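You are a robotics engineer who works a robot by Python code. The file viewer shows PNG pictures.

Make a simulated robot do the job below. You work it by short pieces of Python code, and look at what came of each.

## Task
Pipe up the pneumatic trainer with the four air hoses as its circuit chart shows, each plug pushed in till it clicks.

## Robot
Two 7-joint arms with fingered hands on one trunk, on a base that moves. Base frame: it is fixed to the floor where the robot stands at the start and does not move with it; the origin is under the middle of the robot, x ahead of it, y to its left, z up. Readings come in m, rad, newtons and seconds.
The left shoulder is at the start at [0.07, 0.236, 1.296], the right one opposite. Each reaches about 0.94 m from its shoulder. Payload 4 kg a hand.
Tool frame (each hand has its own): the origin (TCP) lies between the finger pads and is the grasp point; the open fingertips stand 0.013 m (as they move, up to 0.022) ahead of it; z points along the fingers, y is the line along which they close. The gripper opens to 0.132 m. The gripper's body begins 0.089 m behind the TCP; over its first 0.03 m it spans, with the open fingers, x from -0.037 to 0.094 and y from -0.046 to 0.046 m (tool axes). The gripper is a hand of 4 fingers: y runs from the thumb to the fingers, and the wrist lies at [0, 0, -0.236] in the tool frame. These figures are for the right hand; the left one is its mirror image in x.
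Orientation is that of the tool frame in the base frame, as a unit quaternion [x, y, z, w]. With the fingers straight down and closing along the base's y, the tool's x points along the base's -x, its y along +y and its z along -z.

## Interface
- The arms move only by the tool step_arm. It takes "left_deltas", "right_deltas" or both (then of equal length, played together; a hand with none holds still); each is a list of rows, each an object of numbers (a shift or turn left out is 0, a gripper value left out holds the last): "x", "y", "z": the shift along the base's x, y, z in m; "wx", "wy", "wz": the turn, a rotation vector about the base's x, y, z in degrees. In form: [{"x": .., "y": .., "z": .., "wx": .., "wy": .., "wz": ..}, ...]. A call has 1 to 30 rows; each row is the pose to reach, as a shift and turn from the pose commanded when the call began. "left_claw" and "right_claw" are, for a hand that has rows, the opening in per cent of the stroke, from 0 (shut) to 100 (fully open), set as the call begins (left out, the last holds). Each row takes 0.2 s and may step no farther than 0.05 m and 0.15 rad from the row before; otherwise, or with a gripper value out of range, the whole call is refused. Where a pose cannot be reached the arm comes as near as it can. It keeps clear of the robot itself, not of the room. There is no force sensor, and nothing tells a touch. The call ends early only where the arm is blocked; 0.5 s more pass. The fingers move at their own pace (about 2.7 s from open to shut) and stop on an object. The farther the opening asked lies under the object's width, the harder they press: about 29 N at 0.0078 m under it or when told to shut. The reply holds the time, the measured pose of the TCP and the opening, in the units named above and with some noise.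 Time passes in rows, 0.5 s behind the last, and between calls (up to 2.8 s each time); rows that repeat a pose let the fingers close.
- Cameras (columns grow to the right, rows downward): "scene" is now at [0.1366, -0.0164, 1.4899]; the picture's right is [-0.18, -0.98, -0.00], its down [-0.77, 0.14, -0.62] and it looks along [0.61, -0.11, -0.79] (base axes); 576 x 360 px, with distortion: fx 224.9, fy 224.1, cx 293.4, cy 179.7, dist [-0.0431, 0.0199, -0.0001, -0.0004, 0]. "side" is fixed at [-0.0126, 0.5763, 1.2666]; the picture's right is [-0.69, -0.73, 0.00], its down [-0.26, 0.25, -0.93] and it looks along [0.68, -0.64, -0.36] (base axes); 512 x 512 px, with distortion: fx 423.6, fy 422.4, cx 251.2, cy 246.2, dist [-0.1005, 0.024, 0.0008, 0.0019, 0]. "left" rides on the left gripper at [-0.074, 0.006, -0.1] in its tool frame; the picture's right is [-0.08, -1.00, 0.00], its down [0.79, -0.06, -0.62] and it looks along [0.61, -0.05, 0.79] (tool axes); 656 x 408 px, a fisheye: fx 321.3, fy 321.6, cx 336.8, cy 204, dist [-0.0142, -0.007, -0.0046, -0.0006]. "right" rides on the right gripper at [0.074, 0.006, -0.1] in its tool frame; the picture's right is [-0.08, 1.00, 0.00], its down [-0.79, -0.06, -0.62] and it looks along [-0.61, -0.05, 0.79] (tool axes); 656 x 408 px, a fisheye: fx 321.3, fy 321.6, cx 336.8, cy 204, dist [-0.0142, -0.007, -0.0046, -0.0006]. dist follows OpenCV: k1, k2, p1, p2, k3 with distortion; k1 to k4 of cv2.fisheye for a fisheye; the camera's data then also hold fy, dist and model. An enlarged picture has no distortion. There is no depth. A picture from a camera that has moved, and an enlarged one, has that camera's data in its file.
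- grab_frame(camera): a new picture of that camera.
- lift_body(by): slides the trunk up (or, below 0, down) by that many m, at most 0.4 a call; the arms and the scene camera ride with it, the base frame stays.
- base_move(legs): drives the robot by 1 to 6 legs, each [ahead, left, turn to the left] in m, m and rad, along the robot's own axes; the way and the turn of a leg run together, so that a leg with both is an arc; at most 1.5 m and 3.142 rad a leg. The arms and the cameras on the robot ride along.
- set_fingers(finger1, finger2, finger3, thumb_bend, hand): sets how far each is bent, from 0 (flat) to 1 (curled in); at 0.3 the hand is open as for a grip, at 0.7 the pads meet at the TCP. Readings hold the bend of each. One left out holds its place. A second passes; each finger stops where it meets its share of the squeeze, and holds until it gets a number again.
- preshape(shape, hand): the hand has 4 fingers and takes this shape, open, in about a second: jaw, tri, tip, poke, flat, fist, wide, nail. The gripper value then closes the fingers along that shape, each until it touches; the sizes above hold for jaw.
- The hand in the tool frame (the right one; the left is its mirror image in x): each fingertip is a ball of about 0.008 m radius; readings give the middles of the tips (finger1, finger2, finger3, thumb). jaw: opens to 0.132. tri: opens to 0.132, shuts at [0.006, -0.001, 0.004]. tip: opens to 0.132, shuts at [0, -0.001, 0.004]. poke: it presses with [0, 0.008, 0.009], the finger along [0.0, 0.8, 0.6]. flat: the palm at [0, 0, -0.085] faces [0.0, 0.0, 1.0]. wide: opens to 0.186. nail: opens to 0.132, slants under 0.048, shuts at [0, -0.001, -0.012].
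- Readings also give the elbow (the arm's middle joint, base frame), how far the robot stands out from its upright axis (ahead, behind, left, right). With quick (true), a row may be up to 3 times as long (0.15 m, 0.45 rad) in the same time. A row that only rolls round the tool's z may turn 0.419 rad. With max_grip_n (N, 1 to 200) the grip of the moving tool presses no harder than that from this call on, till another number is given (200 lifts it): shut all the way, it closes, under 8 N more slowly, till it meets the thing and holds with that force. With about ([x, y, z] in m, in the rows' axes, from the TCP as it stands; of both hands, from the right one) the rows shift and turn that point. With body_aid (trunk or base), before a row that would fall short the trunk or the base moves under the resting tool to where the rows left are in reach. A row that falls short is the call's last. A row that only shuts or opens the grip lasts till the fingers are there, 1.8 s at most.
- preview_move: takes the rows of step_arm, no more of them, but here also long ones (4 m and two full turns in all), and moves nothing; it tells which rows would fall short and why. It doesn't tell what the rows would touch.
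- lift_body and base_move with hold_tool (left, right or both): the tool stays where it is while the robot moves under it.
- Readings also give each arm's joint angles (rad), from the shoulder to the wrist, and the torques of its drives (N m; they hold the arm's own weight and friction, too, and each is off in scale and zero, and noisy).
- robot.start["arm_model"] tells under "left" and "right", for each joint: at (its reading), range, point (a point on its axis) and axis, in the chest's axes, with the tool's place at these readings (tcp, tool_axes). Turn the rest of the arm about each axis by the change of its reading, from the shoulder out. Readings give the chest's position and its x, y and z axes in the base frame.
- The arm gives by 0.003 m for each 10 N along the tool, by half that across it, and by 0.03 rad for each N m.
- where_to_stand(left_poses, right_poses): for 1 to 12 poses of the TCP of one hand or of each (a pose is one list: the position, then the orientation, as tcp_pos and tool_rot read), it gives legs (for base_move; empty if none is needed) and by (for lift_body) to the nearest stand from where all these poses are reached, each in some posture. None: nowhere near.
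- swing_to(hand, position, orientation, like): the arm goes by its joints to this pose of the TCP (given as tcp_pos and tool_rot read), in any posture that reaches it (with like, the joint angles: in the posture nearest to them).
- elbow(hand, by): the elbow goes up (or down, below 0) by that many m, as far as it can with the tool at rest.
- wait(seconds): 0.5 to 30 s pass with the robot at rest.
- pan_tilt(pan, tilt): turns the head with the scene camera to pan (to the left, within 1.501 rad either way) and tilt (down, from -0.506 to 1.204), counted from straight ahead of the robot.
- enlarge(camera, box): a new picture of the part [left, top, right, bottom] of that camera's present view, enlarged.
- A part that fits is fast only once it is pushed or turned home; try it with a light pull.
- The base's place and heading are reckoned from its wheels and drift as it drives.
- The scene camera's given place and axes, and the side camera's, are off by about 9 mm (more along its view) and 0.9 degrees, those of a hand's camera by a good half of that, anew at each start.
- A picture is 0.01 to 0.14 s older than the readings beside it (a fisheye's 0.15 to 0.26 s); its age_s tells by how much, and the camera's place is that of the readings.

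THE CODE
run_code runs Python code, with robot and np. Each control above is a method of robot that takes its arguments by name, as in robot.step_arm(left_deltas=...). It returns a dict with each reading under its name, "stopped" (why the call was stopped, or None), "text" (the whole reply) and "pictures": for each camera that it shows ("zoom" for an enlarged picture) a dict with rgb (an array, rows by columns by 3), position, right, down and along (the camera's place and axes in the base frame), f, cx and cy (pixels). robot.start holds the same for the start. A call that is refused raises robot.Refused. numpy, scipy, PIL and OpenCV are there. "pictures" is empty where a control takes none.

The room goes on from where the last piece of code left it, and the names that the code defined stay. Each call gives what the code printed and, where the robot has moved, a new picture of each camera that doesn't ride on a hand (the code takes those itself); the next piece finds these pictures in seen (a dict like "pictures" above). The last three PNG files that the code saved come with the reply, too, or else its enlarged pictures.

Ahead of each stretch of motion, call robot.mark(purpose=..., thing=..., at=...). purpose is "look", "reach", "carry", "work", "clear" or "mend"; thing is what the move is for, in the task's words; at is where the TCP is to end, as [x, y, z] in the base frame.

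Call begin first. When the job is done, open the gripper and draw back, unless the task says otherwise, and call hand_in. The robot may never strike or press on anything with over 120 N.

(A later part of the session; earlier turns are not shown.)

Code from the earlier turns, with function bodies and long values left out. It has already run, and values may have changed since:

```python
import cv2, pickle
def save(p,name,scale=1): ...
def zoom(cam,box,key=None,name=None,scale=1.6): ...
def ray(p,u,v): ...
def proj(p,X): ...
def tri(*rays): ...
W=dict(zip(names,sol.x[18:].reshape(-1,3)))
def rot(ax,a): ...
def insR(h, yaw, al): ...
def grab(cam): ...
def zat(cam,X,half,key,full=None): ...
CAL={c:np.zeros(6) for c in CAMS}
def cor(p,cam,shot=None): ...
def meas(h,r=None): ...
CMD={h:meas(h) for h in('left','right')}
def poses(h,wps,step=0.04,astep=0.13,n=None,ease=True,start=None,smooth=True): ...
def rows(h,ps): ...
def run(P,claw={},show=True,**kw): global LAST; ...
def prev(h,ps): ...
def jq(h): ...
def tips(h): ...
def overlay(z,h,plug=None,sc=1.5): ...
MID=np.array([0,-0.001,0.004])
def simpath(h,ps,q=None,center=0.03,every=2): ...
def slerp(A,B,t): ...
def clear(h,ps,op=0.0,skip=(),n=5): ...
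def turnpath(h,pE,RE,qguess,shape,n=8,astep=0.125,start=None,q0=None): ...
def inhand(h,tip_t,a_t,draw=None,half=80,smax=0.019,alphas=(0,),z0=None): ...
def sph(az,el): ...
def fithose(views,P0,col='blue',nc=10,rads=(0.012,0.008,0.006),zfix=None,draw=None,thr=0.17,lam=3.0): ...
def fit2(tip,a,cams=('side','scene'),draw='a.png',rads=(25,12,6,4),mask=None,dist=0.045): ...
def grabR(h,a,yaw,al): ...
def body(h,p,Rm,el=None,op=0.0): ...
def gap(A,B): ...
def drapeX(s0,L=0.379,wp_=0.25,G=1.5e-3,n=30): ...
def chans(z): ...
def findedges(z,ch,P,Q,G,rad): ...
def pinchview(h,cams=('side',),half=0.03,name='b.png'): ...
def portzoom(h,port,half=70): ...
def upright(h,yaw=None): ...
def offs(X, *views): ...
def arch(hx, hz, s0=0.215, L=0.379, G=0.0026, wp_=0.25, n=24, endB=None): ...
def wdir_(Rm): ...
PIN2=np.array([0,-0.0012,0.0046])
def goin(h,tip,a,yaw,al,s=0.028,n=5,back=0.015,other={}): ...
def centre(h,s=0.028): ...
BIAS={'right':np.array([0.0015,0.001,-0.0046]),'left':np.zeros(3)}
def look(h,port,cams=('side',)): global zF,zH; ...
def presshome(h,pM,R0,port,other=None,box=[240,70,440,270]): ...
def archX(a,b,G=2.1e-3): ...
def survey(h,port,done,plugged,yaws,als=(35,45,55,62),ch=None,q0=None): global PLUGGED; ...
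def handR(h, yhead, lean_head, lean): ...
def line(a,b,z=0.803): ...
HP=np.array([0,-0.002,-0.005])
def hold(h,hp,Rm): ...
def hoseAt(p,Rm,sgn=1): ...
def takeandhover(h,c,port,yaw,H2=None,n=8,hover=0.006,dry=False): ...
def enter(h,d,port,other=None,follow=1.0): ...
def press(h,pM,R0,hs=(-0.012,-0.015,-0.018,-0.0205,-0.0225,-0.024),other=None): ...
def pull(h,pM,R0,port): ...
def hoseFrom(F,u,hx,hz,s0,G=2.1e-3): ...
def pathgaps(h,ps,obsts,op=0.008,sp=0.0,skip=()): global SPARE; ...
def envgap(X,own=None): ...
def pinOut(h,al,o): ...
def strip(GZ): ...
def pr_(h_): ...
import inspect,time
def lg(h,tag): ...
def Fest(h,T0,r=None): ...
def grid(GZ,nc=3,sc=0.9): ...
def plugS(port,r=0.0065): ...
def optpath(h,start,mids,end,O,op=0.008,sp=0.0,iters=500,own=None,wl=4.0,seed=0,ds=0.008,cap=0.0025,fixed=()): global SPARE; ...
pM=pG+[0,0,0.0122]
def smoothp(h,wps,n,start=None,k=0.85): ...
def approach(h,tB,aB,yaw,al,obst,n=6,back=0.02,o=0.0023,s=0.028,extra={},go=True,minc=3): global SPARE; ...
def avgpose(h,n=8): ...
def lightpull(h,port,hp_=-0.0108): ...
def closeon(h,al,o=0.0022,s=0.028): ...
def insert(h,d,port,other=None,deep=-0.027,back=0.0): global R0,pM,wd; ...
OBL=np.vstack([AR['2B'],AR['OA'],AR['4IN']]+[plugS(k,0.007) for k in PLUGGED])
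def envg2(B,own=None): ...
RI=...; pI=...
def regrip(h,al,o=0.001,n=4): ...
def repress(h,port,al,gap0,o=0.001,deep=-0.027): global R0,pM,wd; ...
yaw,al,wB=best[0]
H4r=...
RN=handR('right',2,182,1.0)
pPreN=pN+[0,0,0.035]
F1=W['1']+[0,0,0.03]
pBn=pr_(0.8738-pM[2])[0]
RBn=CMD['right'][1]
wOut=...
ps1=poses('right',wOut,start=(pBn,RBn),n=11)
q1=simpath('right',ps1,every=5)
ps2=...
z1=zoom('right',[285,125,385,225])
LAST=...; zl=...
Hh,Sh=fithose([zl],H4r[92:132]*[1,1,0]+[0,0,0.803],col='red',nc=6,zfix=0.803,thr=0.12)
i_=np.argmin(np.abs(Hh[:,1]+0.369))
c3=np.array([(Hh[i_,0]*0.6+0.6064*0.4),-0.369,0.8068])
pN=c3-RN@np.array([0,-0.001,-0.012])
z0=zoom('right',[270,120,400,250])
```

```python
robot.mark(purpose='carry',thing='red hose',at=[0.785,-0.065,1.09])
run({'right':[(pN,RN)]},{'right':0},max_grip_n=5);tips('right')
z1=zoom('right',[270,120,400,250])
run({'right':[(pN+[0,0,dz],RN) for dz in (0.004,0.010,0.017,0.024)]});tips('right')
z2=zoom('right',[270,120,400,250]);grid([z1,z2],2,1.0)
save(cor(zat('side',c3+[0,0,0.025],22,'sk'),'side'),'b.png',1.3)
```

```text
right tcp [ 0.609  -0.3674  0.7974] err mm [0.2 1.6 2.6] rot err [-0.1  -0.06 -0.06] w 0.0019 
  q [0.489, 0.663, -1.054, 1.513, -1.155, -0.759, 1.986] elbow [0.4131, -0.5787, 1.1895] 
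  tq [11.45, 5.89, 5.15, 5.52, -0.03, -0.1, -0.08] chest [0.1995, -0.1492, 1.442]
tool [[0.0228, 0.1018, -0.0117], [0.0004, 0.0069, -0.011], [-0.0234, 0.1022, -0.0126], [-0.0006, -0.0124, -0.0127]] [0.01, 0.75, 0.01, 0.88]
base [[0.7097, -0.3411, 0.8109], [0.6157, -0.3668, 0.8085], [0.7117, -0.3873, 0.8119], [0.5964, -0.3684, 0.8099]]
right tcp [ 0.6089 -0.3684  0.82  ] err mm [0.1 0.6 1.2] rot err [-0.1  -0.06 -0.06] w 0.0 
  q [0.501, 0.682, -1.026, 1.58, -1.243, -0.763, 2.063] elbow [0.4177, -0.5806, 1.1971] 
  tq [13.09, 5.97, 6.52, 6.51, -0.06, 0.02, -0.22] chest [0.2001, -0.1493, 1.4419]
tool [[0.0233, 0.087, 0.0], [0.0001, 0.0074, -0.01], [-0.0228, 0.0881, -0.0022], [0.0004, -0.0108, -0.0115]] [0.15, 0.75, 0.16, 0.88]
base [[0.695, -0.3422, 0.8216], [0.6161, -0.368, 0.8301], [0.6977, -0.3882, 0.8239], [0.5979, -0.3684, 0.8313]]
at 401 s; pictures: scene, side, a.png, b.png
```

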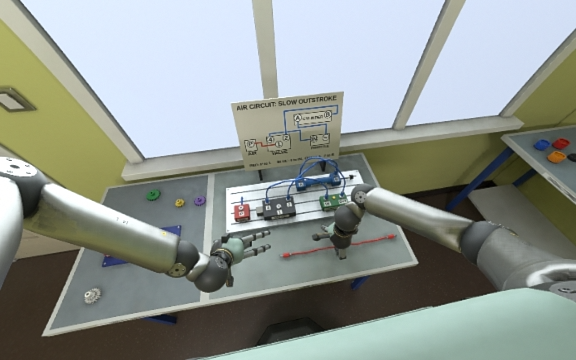

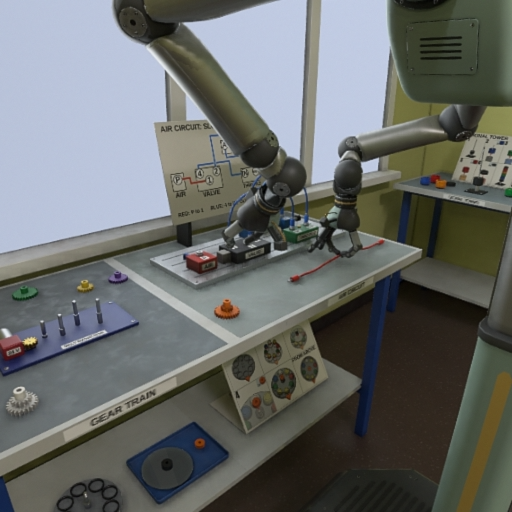

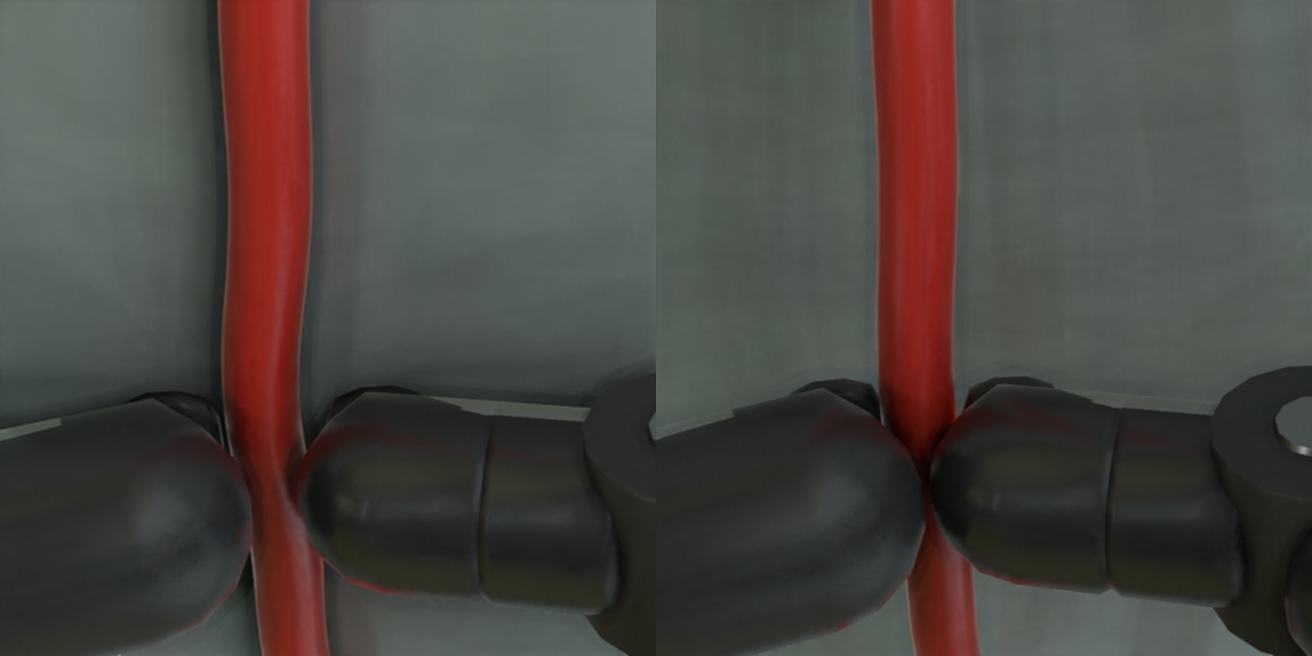

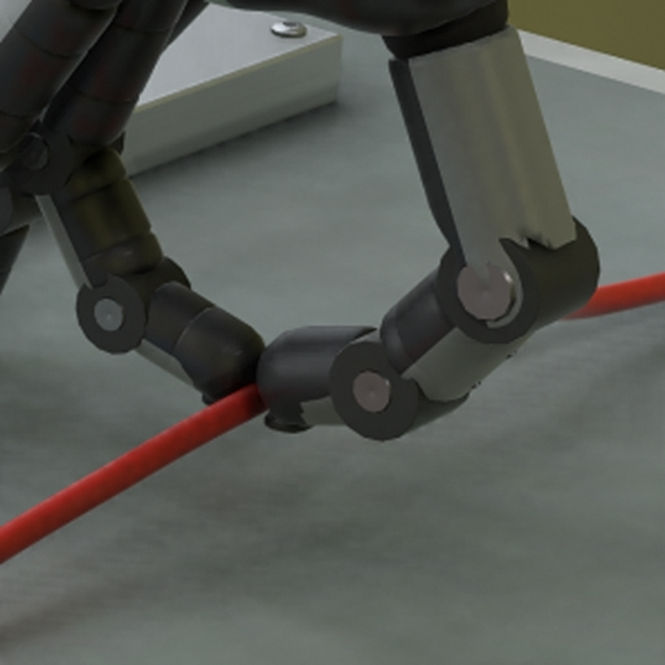

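```python
u1=sph(100,0);R1=handR('right',11,191,32);hp1=F1+u1*0.122+[0,0,0.201];H1=hold('right',hp1,R1);print(hp1)
l1=[(pN+[0,0,dz],RN) for dz in np.linspace(0.032,0.10,9)]
wl2=[hold('right',[0.612,-0.368,0.96],handR('right',5,185,5)),hold('right',[0.635,-0.36,1.055],handR('right',9,189,15))]
psA=l1+poses('right',wl2,start=l1[-1],n=10)
wl3=[hold('right',[0.705,-0.30,1.10],handR('right',11,191,25)),hold('right',[0.748,-0.17,1.112],handR('right',11,191,30)),H1]
psB=smoothp('right',wl3,22,start=psA[-1],k=0.75)
q_=simpath('right',psA+psB,every=5);prev('right',psA+psB)
tg=hp1-u1*0.122-[0,0,0.206];ag=np.r_[-u1[:2]*0.245,-0.97];print(tg)
RP=grabR('left',ag,0,42);pGp=tg-ag*0.028-RP@PIN2;bd=-RP[:,2]+ag*(RP[:,2]@ag);bd/=np.linalg.norm(bd);pP=pGp+bd*0.05
psL2=[CMD['left']]*14+poses('left',[(np.array([0.70,-0.14,0.928]),slerp(CMD['left'][1],RP,0.6)),(pP,RP)],n=9)
SPARE=0
print('hose-left',[int(gap(hoseAt(*b,sgn=1),body('left',*a,op=0.008))*1e3) for a,b in zip(psL2,psB)])
print('hands',[int(gap(body('right',*b),body('left',*a,op=0.008))*1e3) for a,b in zip(psL2,psB)])
print('hose-blue',[int(gap(hoseAt(*b,sgn=1),OBL)*1e3) for b in psB]);print('hose-env',[int(envg2(hoseAt(*b,sgn=1))*1e3) for b in psB]);print('hanger-blue',[int(gap(body('right',*b),OBL)*1e3) for b in psB])
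SPARE=1.3
RI=insR('left',0,42);pI=W['1']+[0,0,0.011]-RI@MID
pl_=psL2[14:]+poses('left',[(pGp,RP),(pI,RI)],start=psL2[-1],n=8);simpath('left',pl_,every=3);prev('left',pl_)
pathgaps('left',pl_,{'blue':OBL,'red':hoseAt(*H1,sgn=1)[5:],'right':body('right',*H1,np.array([0.6,-0.35,1.38]))},skip=('port1',))
```

```text
[ 0.7767 -0.0654  1.0931]
0 [ 0.51  0.69 -1.04  1.59 -1.25 -0.75  2.08] e 0.0 m 0.21 [ 0.42 -0.58  1.2 ]
5 [ 0.66  0.75 -1.17  1.71 -1.34 -0.66  2.28] e 0.0 m 0.13 [ 0.44 -0.6   1.23]
10 [ 0.88  0.83 -1.36  1.88 -1.36 -0.56  2.45] e 0.0 m 0.1 [ 0.47 -0.62  1.28]
15 [ 1.18  0.92 -1.53  2.14 -1.36 -0.51  2.6 ] e 0.0 m 0.1 [ 0.49 -0.64  1.35]
20 [ 1.4   0.92 -1.67  2.22 -1.32 -0.47  2.66] e 0.0 m 0.15 [ 0.5  -0.64  1.4 ]
25 [ 1.51  0.82 -1.72  2.18 -1.27 -0.48  2.68] e 0.0 m 0.2 [ 0.52 -0.62  1.42]
30 [ 1.56  0.47 -1.73  1.98 -1.28 -0.55  2.84] e 0.0 m 0.16 [ 0.59 -0.51  1.44]
35 [ 1.51  0.17 -1.7   1.69 -1.29 -0.6   2.84] e 0.0 m 0.16 [ 0.61 -0.41  1.42]
40 [ 1.42  0.08 -1.63  1.55 -1.3  -0.67  2.77] e 0.0 m 0.16 [ 0.61 -0.38  1.39]
every row is in reach
right fingertips at the last pose, as now bent (base frame): [[0.849, -0.028, 1.136], [0.782, -0.064, 1.102], [0.855, -0.074, 1.132], [0.766, -0.067, 1.094]]
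[ 0.7978 -0.1856  0.8871]
Traceback (most recent call last):
  File "code230", line 12, in <module>
    print('hose-left',[int(gap(hoseAt(*b,sgn=1),body('left',*a,op=0.008))*1e3) for a,b in zip(psL2,psB)])
                               ~~~~~~^^^^^^^^^^
  File "code129", line 10, in hoseAt
    x=np.r_[dx[0]-np.array([0.012,0.008,0.004]),dx];z=np.r_[dz[0]-np.array([0.044,0.03,0.015]),dz]
                                                            ~~^^^
TypeError: 'float' object is not subscriptable
at 401 s; pictures: scene, side
```

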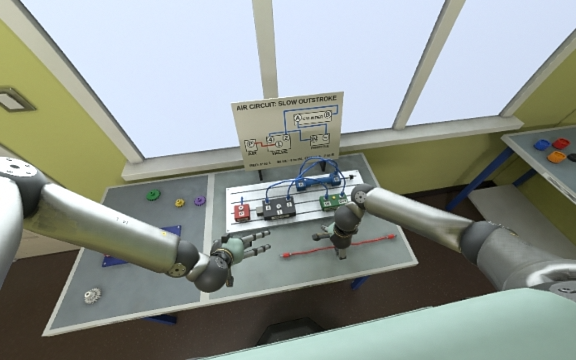

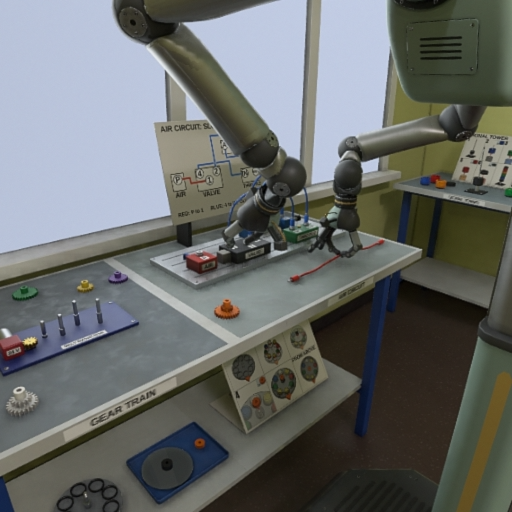

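```python
DRX,DRZ=drapeX(0.211,G=2.1e-3)
def hoseAt(p,Rm,sgn=1):
    a=Rm[:,0]*sgn*[1,1,0];a/=np.linalg.norm(a);hp=p+Rm@HP
    x=np.r_[DRX[0]-np.array([0.012,0.008,0.004]),DRX,DRX[-1]+np.array([0.007,0.014,0.02])]*1.06;z=np.r_[DRZ[0]-np.array([0.044,0.03,0.015]),DRZ,DRZ[-1]-np.array([0.013,0.026,0.04])]*0.95
    return np.c_[hp+np.outer(x,a)+np.outer(z,[0,0,1]),np.full(len(x),0.006)]
u1=sph(103,0);R1=handR('right',14,194,32);hp1=F1+u1*0.122+[0,0,0.201];H1=hold('right',hp1,R1);print(hp1,hoseAt(*H1)[[0,-1]])
wl2=[hold('right',[0.614,-0.368,0.96],handR('right',8,188,6)),hold('right',[0.64,-0.36,1.055],handR('right',14,194,17))]
psA=l1+poses('right',wl2,start=l1[-1],n=10)
wl3=[hold('right',[0.70,-0.30,1.10],handR('right',16,196,26)),hold('right',[0.742,-0.17,1.112],handR('right',16,196,31)),H1]
psB=smoothp('right',wl3,22,start=psA[-1],k=0.75)
q_=simpath('right',psA+psB,every=8);prev('right',psA+psB)
tg=hp1-u1*0.122-[0,0,0.206];ag=np.r_[-u1[:2]*0.245,-0.97];print(tg)
RP=grabR('left',ag,0,42);pGp=tg-ag*0.028-RP@PIN2;bd=-RP[:,2]+ag*(RP[:,2]@ag);bd/=np.linalg.norm(bd);pP=pGp+bd*0.05
psL2=[CMD['left']]*14+poses('left',[(np.array([0.69,-0.14,0.928]),slerp(CMD['left'][1],RP,0.6)),(pP,RP)],n=9)
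SPARE=0
print('hose-left',[int(gap(hoseAt(*b,sgn=1),body('left',*a,op=0.008))*1e3) for a,b in zip(psL2,psB)])
print('hands',[int(gap(body('right',*b),body('left',*a,op=0.008))*1e3) for a,b in zip(psL2,psB)])
print('hose-blue',[int(gap(hoseAt(*b,sgn=1),OBL)*1e3) for b in psB]);print('hose-env',[int(envg2(hoseAt(*b,sgn=1))*1e3) for b in psB]);print('hanger-blue',[int(gap(body('right',*b),OBL)*1e3) for b in psB])
SPARE=1.3
RI=insR('left',0,42);pI=W['1']+[0,0,0.011]-RI@MID
pl_=psL2[14:]+poses('left',[(pGp,RP),(pI,RI)],start=psL2[-1],n=8);simpath('left',pl_,every=3);prev('left',pl_)
pathgaps('left',pl_,{'blue':OBL,'red':hoseAt(*H1,sgn=1)[5:],'right':body('right',*H1,np.array([0.6,-0.35,1.38]))},skip=('port1',))
```

```text
[ 0.7704 -0.0667  1.0931] [[ 0.7993 -0.1826  0.8896  0.006 ]
 [ 0.7331  0.0828  0.9086  0.006 ]]
0 [ 0.51  0.69 -1.04  1.59 -1.25 -0.75  2.08] e 0.0 m 0.21 [ 0.42 -0.58  1.2 ]
8 [ 0.78  0.79 -1.28  1.79 -1.36 -0.59  2.39] e 0.0 m 0.11 [ 0.46 -0.61  1.26]
16 [ 1.2   0.95 -1.52  2.18 -1.33 -0.52  2.5 ] e 0.0 m 0.14 [ 0.48 -0.65  1.36]
24 [ 1.43  0.9  -1.65  2.21 -1.26 -0.5   2.54] e 0.0 m 0.21 [ 0.5  -0.64  1.41]
32 [ 1.51  0.37 -1.69  1.91 -1.26 -0.6   2.76] e 0.0 m 0.2 [ 0.6  -0.48  1.42]
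40 [ 1.41  0.11 -1.62  1.59 -1.29 -0.68  2.71] e 0.0 m 0.18 [ 0.61 -0.39  1.39]
every row is in reach
right fingertips at the last pose, as now bent (base frame): [[0.841, -0.025, 1.136], [0.775, -0.065, 1.102], [0.849, -0.071, 1.132], [0.76, -0.069, 1.094]]
[ 0.7978 -0.1856  0.8871]
hose-left [82, 79, 75, 69, 61, 53, 43, 27, 17, 20, 27, 21, 27, 26, 40, 58, 79, 98, 97, 81, 64, 48]
hands [222, 222, 221, 219, 216, 212, 207, 199, 187, 175, 162, 149, 136, 127, 117, 96, 76, 63, 56, 55, 54, 57]
hose-blue [118, 114, 109, 102, 92, 82, 70, 63, 49, 40, 44, 41, 38, 34, 31, 28, 25, 24, 23, 21, 21, 20]
hose-env [48, 50, 54, 59, 63, 60, 54, 51, 48, 49, 51, 64, 65, 54, 49, 43, 37, 30, 26, 24, 22, 21]
hanger-blue [106, 106, 107, 109, 112, 116, 123, 117, 112, 110, 110, 114, 119, 122, 126, 130, 134, 138, 141, 143, 144, 146]
0 [ 1.39  0.48 -2.47  2.06 -0.04 -1.18  0.7 ] e 0.0 m 0.09 [0.57 0.23 1.36]
3 [ 1.18  0.46 -2.17  1.94 -0.11 -1.21  0.64] e 0.0 m 0.39 [0.56 0.22 1.3 ]
6 [ 1.06  0.37 -2.01  1.75 -0.07 -1.15  0.6 ] e 0.0 m 0.55 [0.55 0.19 1.27]
9 [ 1.    0.33 -1.91  1.61 -0.05 -1.07  0.54] e 0.0 m 0.65 [0.54 0.17 1.25]
12 [ 0.96  0.31 -1.77  1.48 -0.15 -1.01  0.47] e 0.0 m 0.71 [0.54 0.16 1.24]
15 [ 0.89  0.18 -1.7   1.31 -0.27 -1.07  0.39] e 0.0 m 0.59 [0.53 0.12 1.22]
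16 [ 0.88  0.16 -1.7   1.27 -0.27 -1.07  0.37] e 0.0 m 0.56 [0.53 0.11 1.22]
every row is in reach
left fingertips at the last pose, as now bent (base frame): [[0.77, -0.289, 0.87], [0.799, -0.209, 0.873], [0.804, -0.289, 0.901], [0.797, -0.163, 0.874]]
blue [165, 159, 150, 139, 126, 111, 92, 72, 64, 56, 40, 23, 18, 18, 17, 18, 18]
red [85, 97, 108, 112, 98, 85, 72, 59, 53, 46, 35, 30, 26, 27, 28, 28, 28]
right [88, 79, 71, 65, 61, 59, 57, 57, 58, 55, 51, 42, 40, 46, 54, 65, 71]
left clear: [('port4', 11, 'th', 14), ('port2', 13, 'f2', 16), ('valve', 13, 'th', 16), ('board', 46, 'f1', 16), ('table', 61, 'f1', 16)]
at 401 s; pictures: scene, side
```

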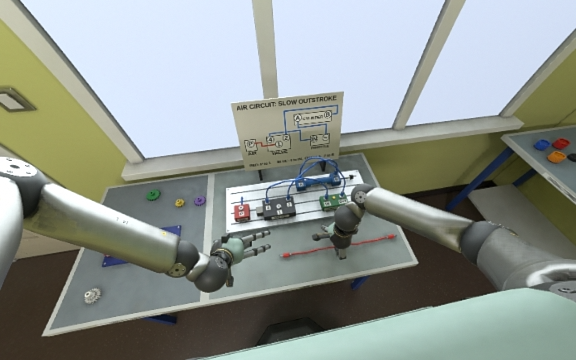

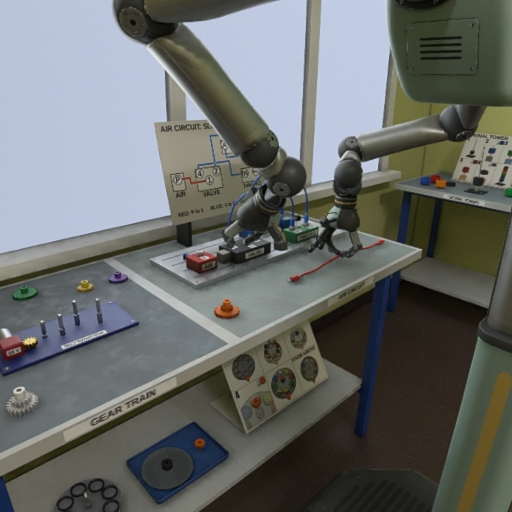

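```python
run({'right':psA});tips('right')
save(zoom('right',[270,120,400,250]),'a.png',1.0)
zs0=cor(zoom('side',[270,150,400,280]),'side');zc0=cor(zoom('scene',[280,170,420,270]),'scene')
save(zs0,'b.png',1.6);save(zc0,'c.png',1.6)
```

```text
right tcp [ 0.6433 -0.3573  1.0523] err mm [0.  1.9 1.5] rot err [ 0.15  0.05 -0.17] w 0.0 
  q [1.365, 0.967, -1.641, 2.251, -1.285, -0.49, 2.541] elbow [0.4833, -0.6537, 1.3933] 
  tq [14.86, 1.88, 7.73, 2.67, 0.24, -0.42, -0.09] chest [0.2001, -0.1496, 1.4392]
tool [[0.0233, 0.087, 0.0], [0.0001, 0.0074, -0.01], [-0.0233, 0.0818, 0.0025], [0.0004, -0.0108, -0.0115]] [0.16, 0.75, 0.22, 0.88]
base [[0.7185, -0.3149, 1.0778], [0.6473, -0.3562, 1.064], [0.7256, -0.3611, 1.0737], [0.6299, -0.3602, 1.0601]]
at 406 s; pictures: scene, side, a.png, b.png, c.png
```

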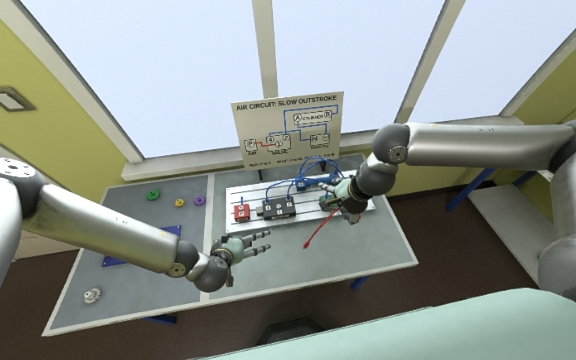

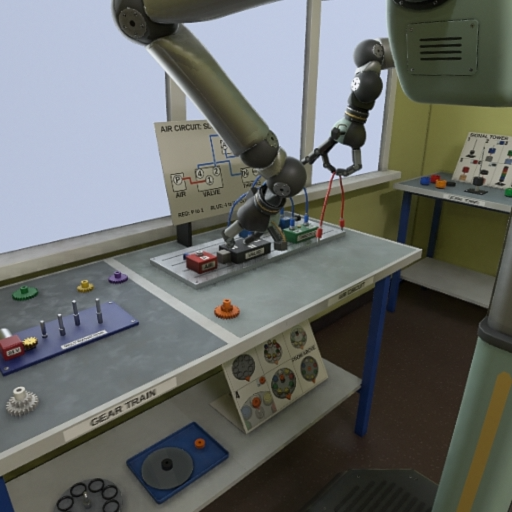

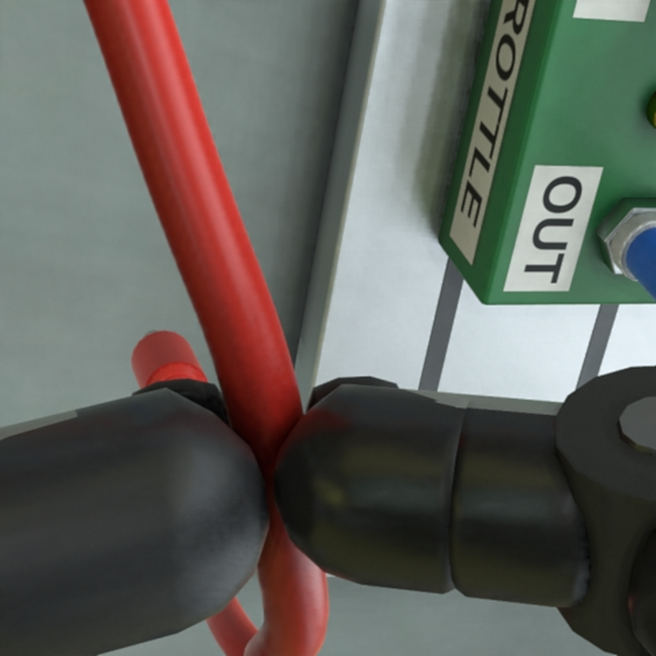

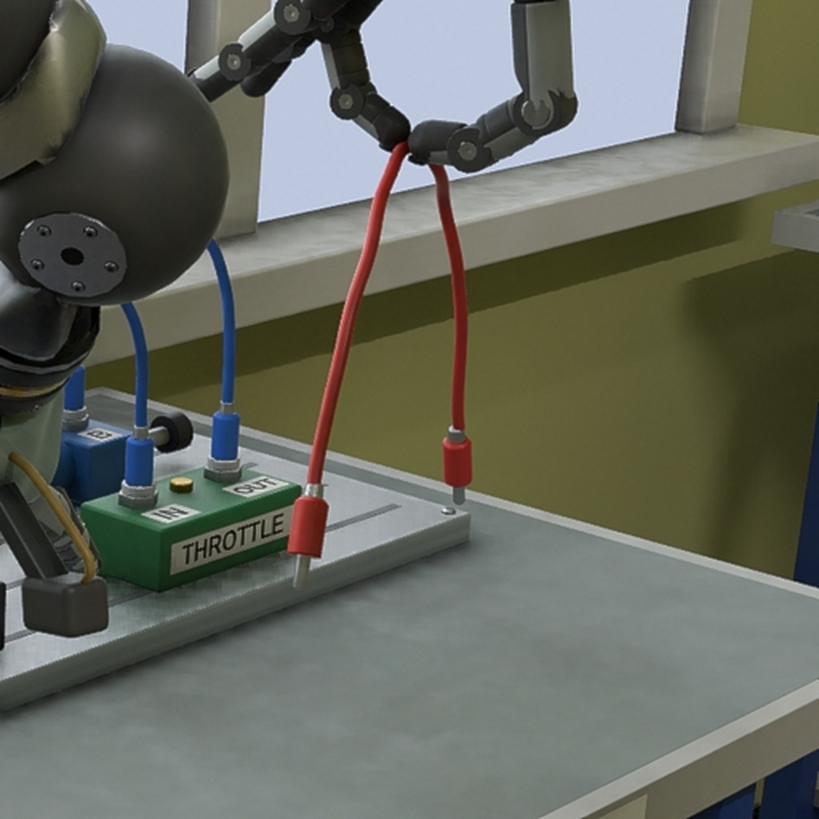

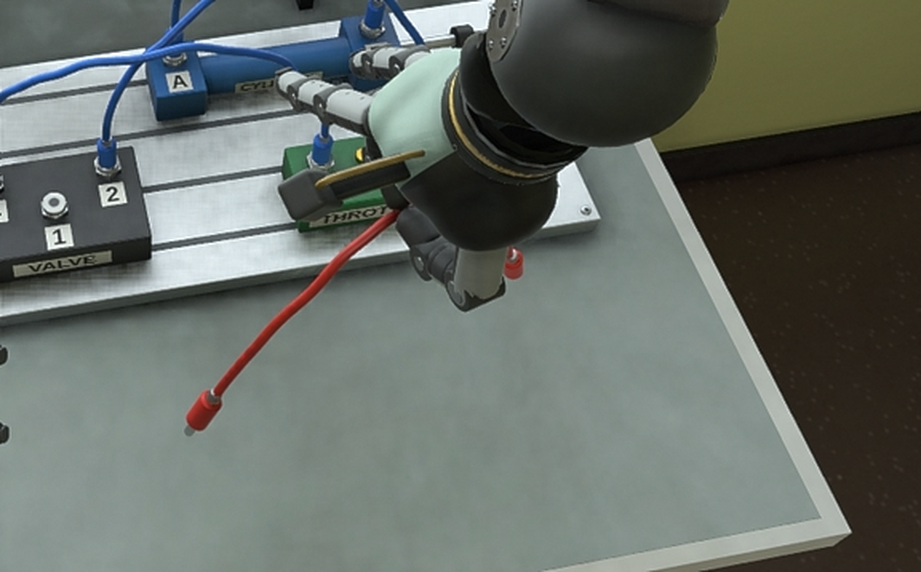

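```python
hp=meas('right')[0]+meas('right')[1]@HP
fr_=cor(grab('right'),'right')
f1,e=tri(ray(zs0,457/1.6,430/1.6),ray(zc0,513/1.6,251/1.6));print(f1,e)
b1,e=tri(ray(zs0,458/1.6,483/1.6),ray(zc0,514/1.6,271/1.6));print(b1,e)
t2,e=tri(ray(zs0,300/1.6,588/1.6),ray(zc0,188/1.6,434/1.6));f2,e2=tri(ray(zs0,314/1.6,485/1.6),ray(zc0,216/1.6,394/1.6));print(t2,e,f2,e2)
t1,a1=fit2(f1+(b1-f1)/np.linalg.norm(b1-f1)*0.0443,b1-f1,cams=('side','scene'),rads=(12,6,4),draw='a.png')
for X in (t1,f1,t2,f2): v=X-hp;print(np.linalg.norm(v[:2]).round(3),v[2].round(3),np.degrees(np.arctan2(v[1],v[0])).round())
print(hp,(b1-f1)/np.linalg.norm(b1-f1),(t2-f2)/np.linalg.norm(t2-f2))
```

```text
[ 0.6812 -0.4768  0.8975] [0.0018744748471880741, 0.0018744748471881956]
[ 0.6814 -0.484   0.8683] [0.0009640209453222305, 0.0009640209453221993]
[ 0.5983 -0.2424  0.8964] [0.004403970477461908, 0.00440397047746191] [ 0.6055 -0.2586  0.9351] [0.003108735667458507, 0.003108735667458461]
tip [ 0.6831 -0.484   0.8569] axis [ 0.0751 -0.2778 -0.9577] res 0.4
0.133 -0.2 -71.0
0.126 -0.159 -71.0
0.123 -0.16 110.0
0.105 -0.121 109.0
[ 0.64   -0.3581  1.0565] [ 0.007  -0.2382 -0.9712] [-0.1671  0.3804 -0.9096]
at 409 s; pictures: a.png
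```

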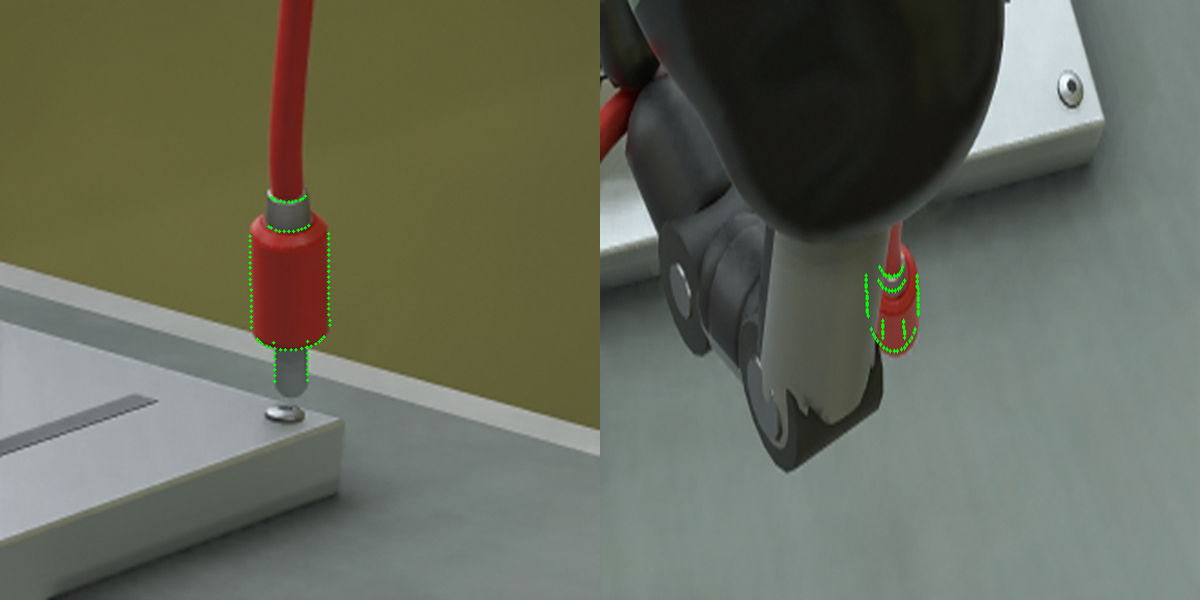

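```python
def hoseAt(p,Rm,sgn=1):
    a=Rm[:,0]*sgn*[1,1,0];a/=np.linalg.norm(a);a=rot([0,0,1],np.radians(5))@a;hp=p+Rm@HP
    x=np.r_[DRX[0]-np.array([0.012,0.008,0.004]),DRX];z=np.r_[DRZ[0]-np.array([0.044,0.03,0.015]),DRZ]
    x=np.where(x<0,x*0.133/-x[0],x*0.125/x[-1]);z=np.where(x<0,z*0.2/-z[0],z*0.16/-z[-1])
    return np.c_[hp+np.outer(x,a)+np.outer(z,[0,0,1]),np.full(len(x),0.007)]
u1=sph(107,0);R1=handR('right',12,192,32);hp1=F1+u1*0.133+[-0.002,0,0.195];H1=hold('right',hp1,R1);print(hp1,hoseAt(*H1)[[0,-1]])
wl3=[hold('right',[0.70,-0.31,1.10],handR('right',14,194,26)),hold('right',[0.735,-0.18,1.114],handR('right',14,194,31)),H1]
psB=smoothp('right',wl3,22,k=0.75);q_=simpath('right',psB,every=7);prev('right',psB)
tg=hoseAt(*H1)[0,:3];ag=np.r_[-u1[:2]*0.27,-0.963]
RP=grabR('left',ag,0,42);pGp=tg-ag*0.028-RP@PIN2;bd=-RP[:,2]+ag*(RP[:,2]@ag);bd/=np.linalg.norm(bd);pP=pGp+bd*0.05
full=poses('left',[(np.array([0.635,-0.075,0.915]),slerp(CMD['left'][1],RP,0.3)),(np.array([0.665,-0.15,0.918]),slerp(CMD['left'][1],RP,0.7)),(pP,RP)],n=300,ease=False)
tl=np.interp(np.arange(1,24),[0,1,6,13,18,22,23],[0,0.02,0.22,0.42,0.72,0.98,1.0]);psL2=[full[max(int(round(v*300))-1,0)] for v in tl]
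SPARE=0;psBB=psB+[psB[-1]]
print('hose-left',[int(gap(hoseAt(*b,sgn=1),body('left',*a,op=0.008))*1e3) for a,b in zip(psL2,psBB)])
print('hands',[int(gap(body('right',*b),body('left',*a,op=0.008))*1e3) for a,b in zip(psL2,psBB)])
print('hose-blue',[int(gap(hoseAt(*b,sgn=1),OBL)*1e3) for b in psB]);print('hose-env',[int(envg2(hoseAt(*b,sgn=1))*1e3) for b in psB])
SPARE=1.3;clear('left',psL2,op=0.008)
print(robot.preview_move(right_deltas=rows('right',psBB),left_deltas=rows('left',psL2))['text'][:80])
```

```text
[ 0.757  -0.0584  1.0871] [[ 0.7958 -0.1856  0.8871  0.007 ]
 [ 0.7204  0.0611  0.9271  0.007 ]]
0 [ 1.38  0.96 -1.65  2.24 -1.27 -0.49  2.53] e 0.0 m 0.2 [ 0.49 -0.65  1.4 ]
7 [ 1.5   0.82 -1.68  2.18 -1.23 -0.53  2.61] e 0.0 m 0.23 [ 0.53 -0.62  1.42]
14 [ 1.54  0.26 -1.71  1.85 -1.3  -0.6   2.87] e 0.0 m 0.13 [ 0.61 -0.44  1.42]
21 [ 1.42  0.06 -1.65  1.6  -1.32 -0.68  2.82] e 0.0 m 0.14 [ 0.61 -0.38  1.39]
every row is in reach
right fingertips at the last pose, as now bent (base frame): [[0.829, -0.02, 1.13], [0.762, -0.057, 1.096], [0.835, -0.065, 1.126], [0.746, -0.061, 1.088]]
hose-left [98, 88, 78, 67, 55, 37, 21, 15, 28, 39, 43, 44, 49, 63, 83, 102, 104, 90, 78, 65, 54, 41, 37]
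hands [221, 217, 212, 206, 200, 194, 187, 178, 165, 153, 143, 136, 120, 98, 83, 73, 68, 65, 63, 62, 61, 61, 61]
hose-blue [105, 101, 96, 88, 78, 66, 53, 44, 42, 27, 30, 33, 31, 30, 29, 26, 23, 25, 26, 25, 24, 24]
hose-env [50, 53, 56, 57, 53, 49, 47, 47, 49, 48, 50, 63, 72, 59, 50, 42, 38, 29, 24, 21, 19, 18]
left clear: [('valve', 49, 'th', 22), ('port1', 55, 'th', 22), ('port4', 65, 'th', 22), ('port2', 69, 'f2', 22), ('board', 80, 'th', 22)]
every row is in reach
left fingertips at the last pose, as now bent (base frame)
at 409 s; pictures: scene, side
```

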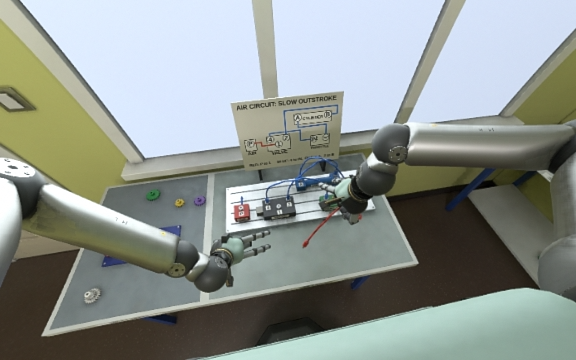

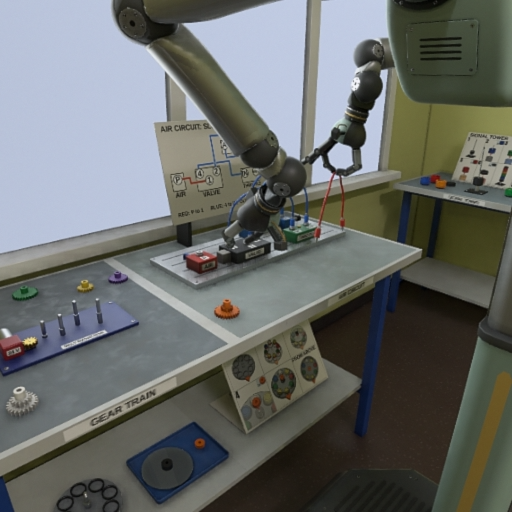

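```python
wl3=[hold('right',[0.708,-0.315,1.105],handR('right',14,194,26)),hold('right',[0.735,-0.18,1.114],handR('right',14,194,31)),H1]
psB=smoothp('right',wl3,23,k=0.75);psBB=psB+[psB[-1]]
full=poses('left',[(np.array([0.625,-0.065,0.908]),slerp(CMD['left'][1],RP,0.2)),(np.array([0.66,-0.15,0.915]),slerp(CMD['left'][1],RP,0.7)),(pP,RP)],n=300,ease=False)
tl=np.interp(np.arange(1,25),[0,1,6,12,18,22,24],[0,0.02,0.22,0.38,0.74,0.98,1.0]);psL2=[full[max(int(round(v*300))-1,0)] for v in tl]
SPARE=0;g1=[int(gap(hoseAt(*b,sgn=1),body('left',*a,op=0.008))*1e3) for a,b in zip(psL2,psBB)];SPARE=1.3
g2=[int(gap(hoseAt(*b,sgn=1),OBL)*1e3) for b in psB];print(g1,g2);clear('left',psL2,op=0.008)
t_=robot.preview_move(right_deltas=rows('right',psBB),left_deltas=rows('left',psL2))['text'];print(t_[:60])
if t_.startswith('every') and min(g1)>20 and min(g2)>15:
    run({'right':psBB,'left':psL2});tips('right')
    save(grab('left'),'c.png',1.5)
    zs0=cor(zoom('side',[180,150,300,270]),'side');zc0=cor(zoom('scene',[205,150,315,240]),'scene')
    save(zs0,'a.png',1.6);save(zc0,'b.png',1.6)
```

```text
[100, 92, 85, 77, 64, 50, 40, 35, 35, 47, 54, 57, 52, 58, 75, 93, 101, 91, 77, 64, 53, 42, 39, 37] [106, 102, 96, 89, 80, 67, 53, 40, 37, 31, 22, 31, 32, 31, 30, 29, 26, 24, 26, 26, 25, 25, 24]
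left clear: [('valve', 49, 'th', 23), ('port1', 55, 'th', 23), ('port4', 65, 'th', 23), ('port2', 69, 'f2', 23), ('board', 80, 'th', 23)]
every row is in reach
left fingertips at the last pose, as n
right tcp [ 0.7613 -0.0563  1.0845] err mm [0.1 1.2 0.5] rot err [-0.29  0.02 -0.09] w 0.0 
  q [1.527, 0.042, -1.742, 1.627, -1.278, -0.602, 2.904] elbow [0.6147, -0.3696, 1.4138] 
  tq [19.65, -0.16, 8.97, 1.37, 0.15, -0.82, -0.14] chest [0.2, -0.1484, 1.4348]
left tcp [ 0.7407 -0.1789  0.9148] err mm [0.2 0.8 1.1] rot err [ 0.12  0.18 -0.3 ] w 0.0299 
  q [1.065, 0.328, -2.018, 1.67, -0.003, -1.114, 0.62] elbow [0.5528, 0.1718, 1.2585] 
  tq [15.27, -2.02, 7.76, 3.69, 1.07, -0.34, 0.04] chest [0.2, -0.1484, 1.4348]
tool [[0.0233, 0.087, 0.0], [0.0001, 0.0074, -0.01], [-0.0233, 0.0818, 0.0025], [0.0004, -0.0108, -0.0115]] [0.16, 0.75, 0.22, 0.88]
base [[0.8287, -0.018, 1.1304], [0.7622, -0.0559, 1.0969], [0.8353, -0.0643, 1.1257], [0.7463, -0.059, 1.0885]]
at 417 s; pictures: scene, side, c.png, a.png, b.png
```

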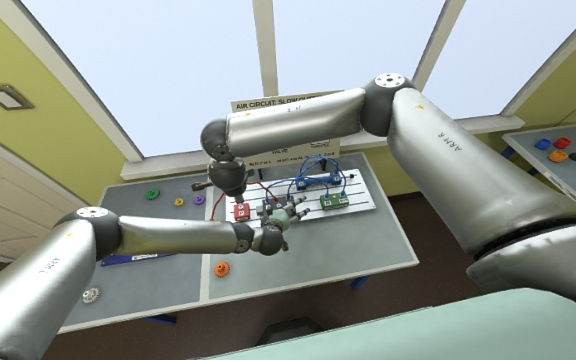

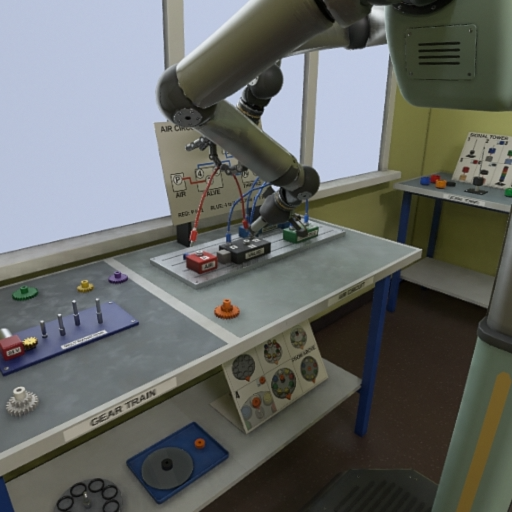

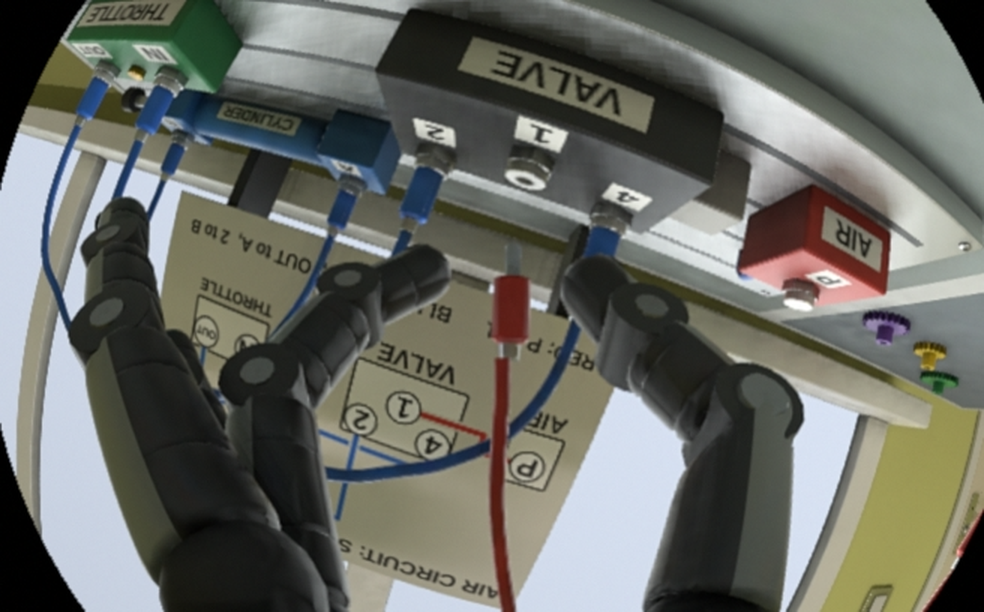

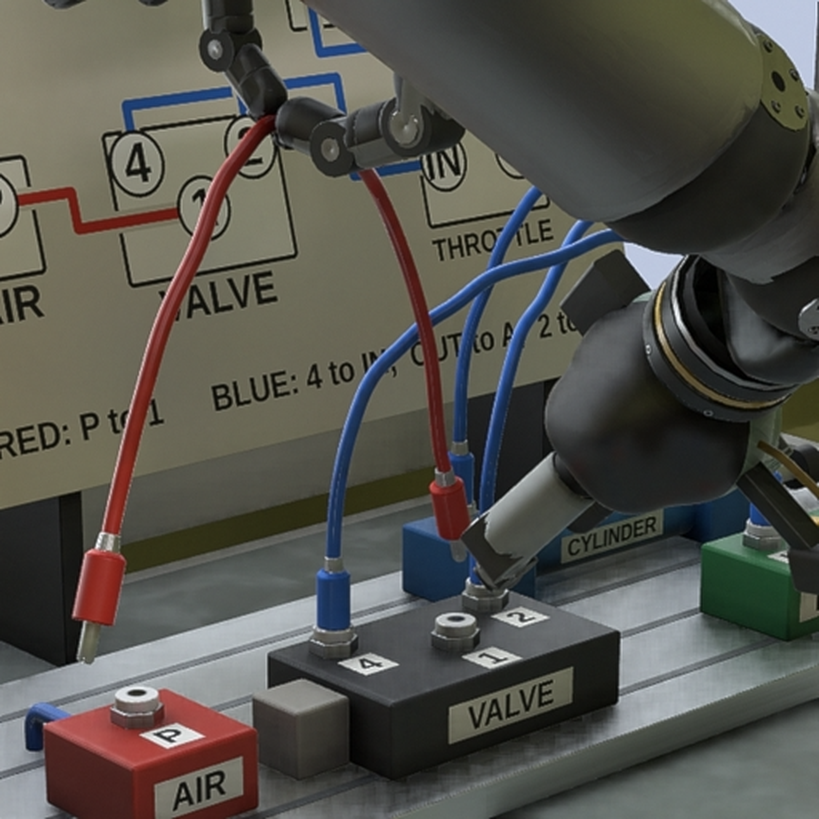

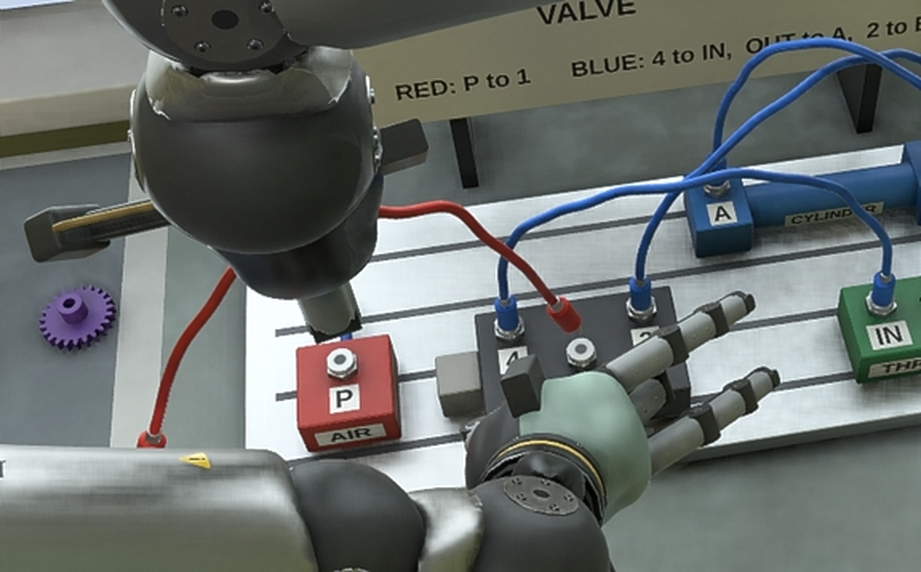

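```python
for k in ('2','IN'):
    t_,a_=fit2(W[k]-[0,0,0.014],[0,0,-1.],cams=('left',),rads=(25,12,6,4),dist=0.04,draw='c.png' if k=='2' else None);print(k,(t_+[0,0,0.014]-W[k])*1e3)
z1=cor(zat('left',W['1'],40,'p1'),'left');im=z1['rgb'].copy();u=proj(z1,W['1']);print(u);cv2.circle(im,tuple(u.round().astype(int).tolist()),3,(0,255,0),-1);save(im,'a.png')
t_,e=tri(ray(zs0,459/1.6,560/1.6),ray(zc0,576/1.6,335/1.6));f_,e2=tri(ray(zs0,444/1.6,469/1.6),ray(zc0,553/1.6,298/1.6));print(t_,e,f_,e2)
tB2,aB2=fit2(t_,t_-f_,cams=('side','scene'),rads=(25,12,6,4))
tB,aB=fit2(tB2,aB2,cams=('left',),rads=(45,25,12,6,4),dist=0.04,draw='b.png')
```

```text
tip [ 0.8272 -0.228   0.8468] axis [-0.0166  0.0031 -0.9999] res 0.31
2 [ 1.7576  0.9276 -1.3049]
tip [ 0.8009 -0.3816  0.8472] axis [ 0.0063 -0.0179 -0.9998] res 0.22
IN [ 1.2547  0.6381 -0.9696]
[324.5781 337.5328]
[ 0.7928 -0.1827  0.8891] [0.0008059370361761147, 0.0008059370361761184] [ 0.7932 -0.1726  0.9306] [0.0006621272535444166, 0.0006621272535442619]
tip [ 0.7934 -0.184   0.8892] axis [ 0.0487 -0.2796 -0.9589] res 0.48
tip [ 0.7996 -0.1823  0.8897] axis [ 0.1767 -0.1785 -0.9679] res 0.09
at 417 s; pictures: c.png, a.png, b.png
```

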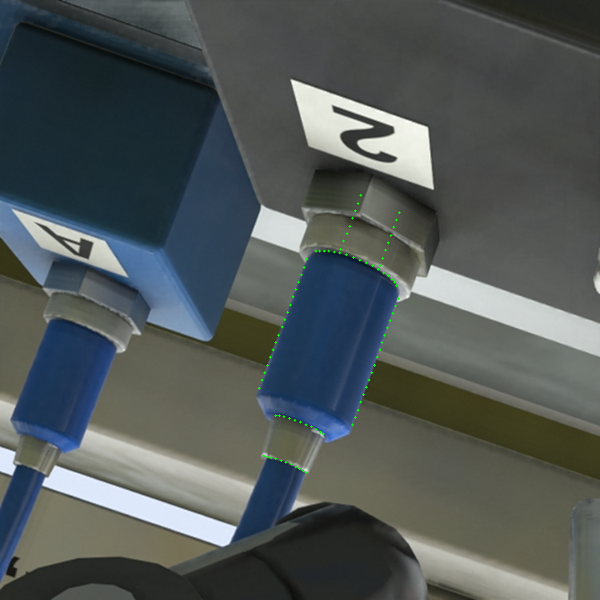

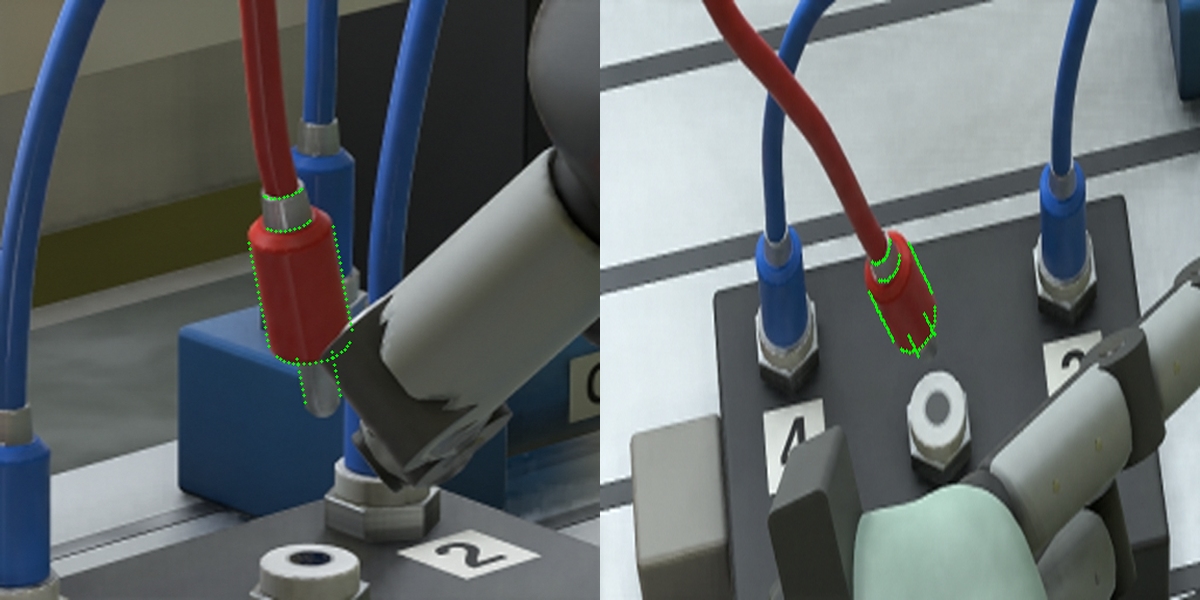

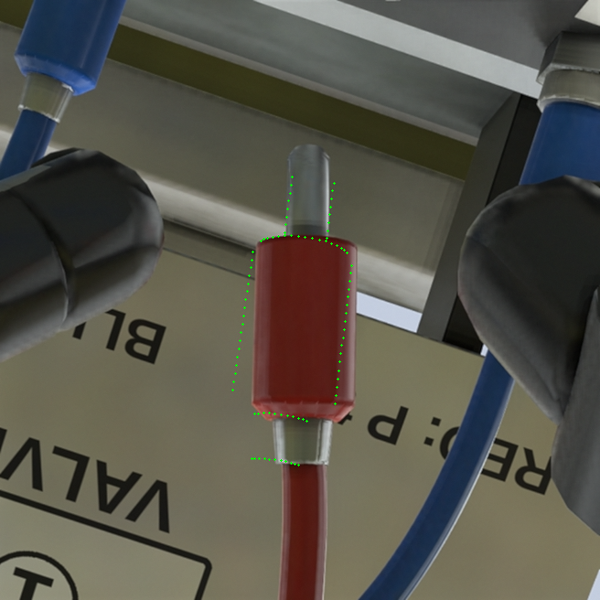

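```python
BIAS['left']=np.array([0.0015,0.0008,-0.0012])
for i in range(2):
    tB,aB=fit2(tB2+BIAS['left'],aB2,cams=('left',),rads=(24,12,6,4),dist=0.04,draw='b.png')
```

```text
tip [ 0.7957 -0.1837  0.8893] axis [ 0.0653 -0.2983 -0.9523] res 0.2
tip [ 0.7957 -0.1837  0.8893] axis [ 0.0667 -0.2982 -0.9522] res 0.2
at 417 s; pictures: b.png
```

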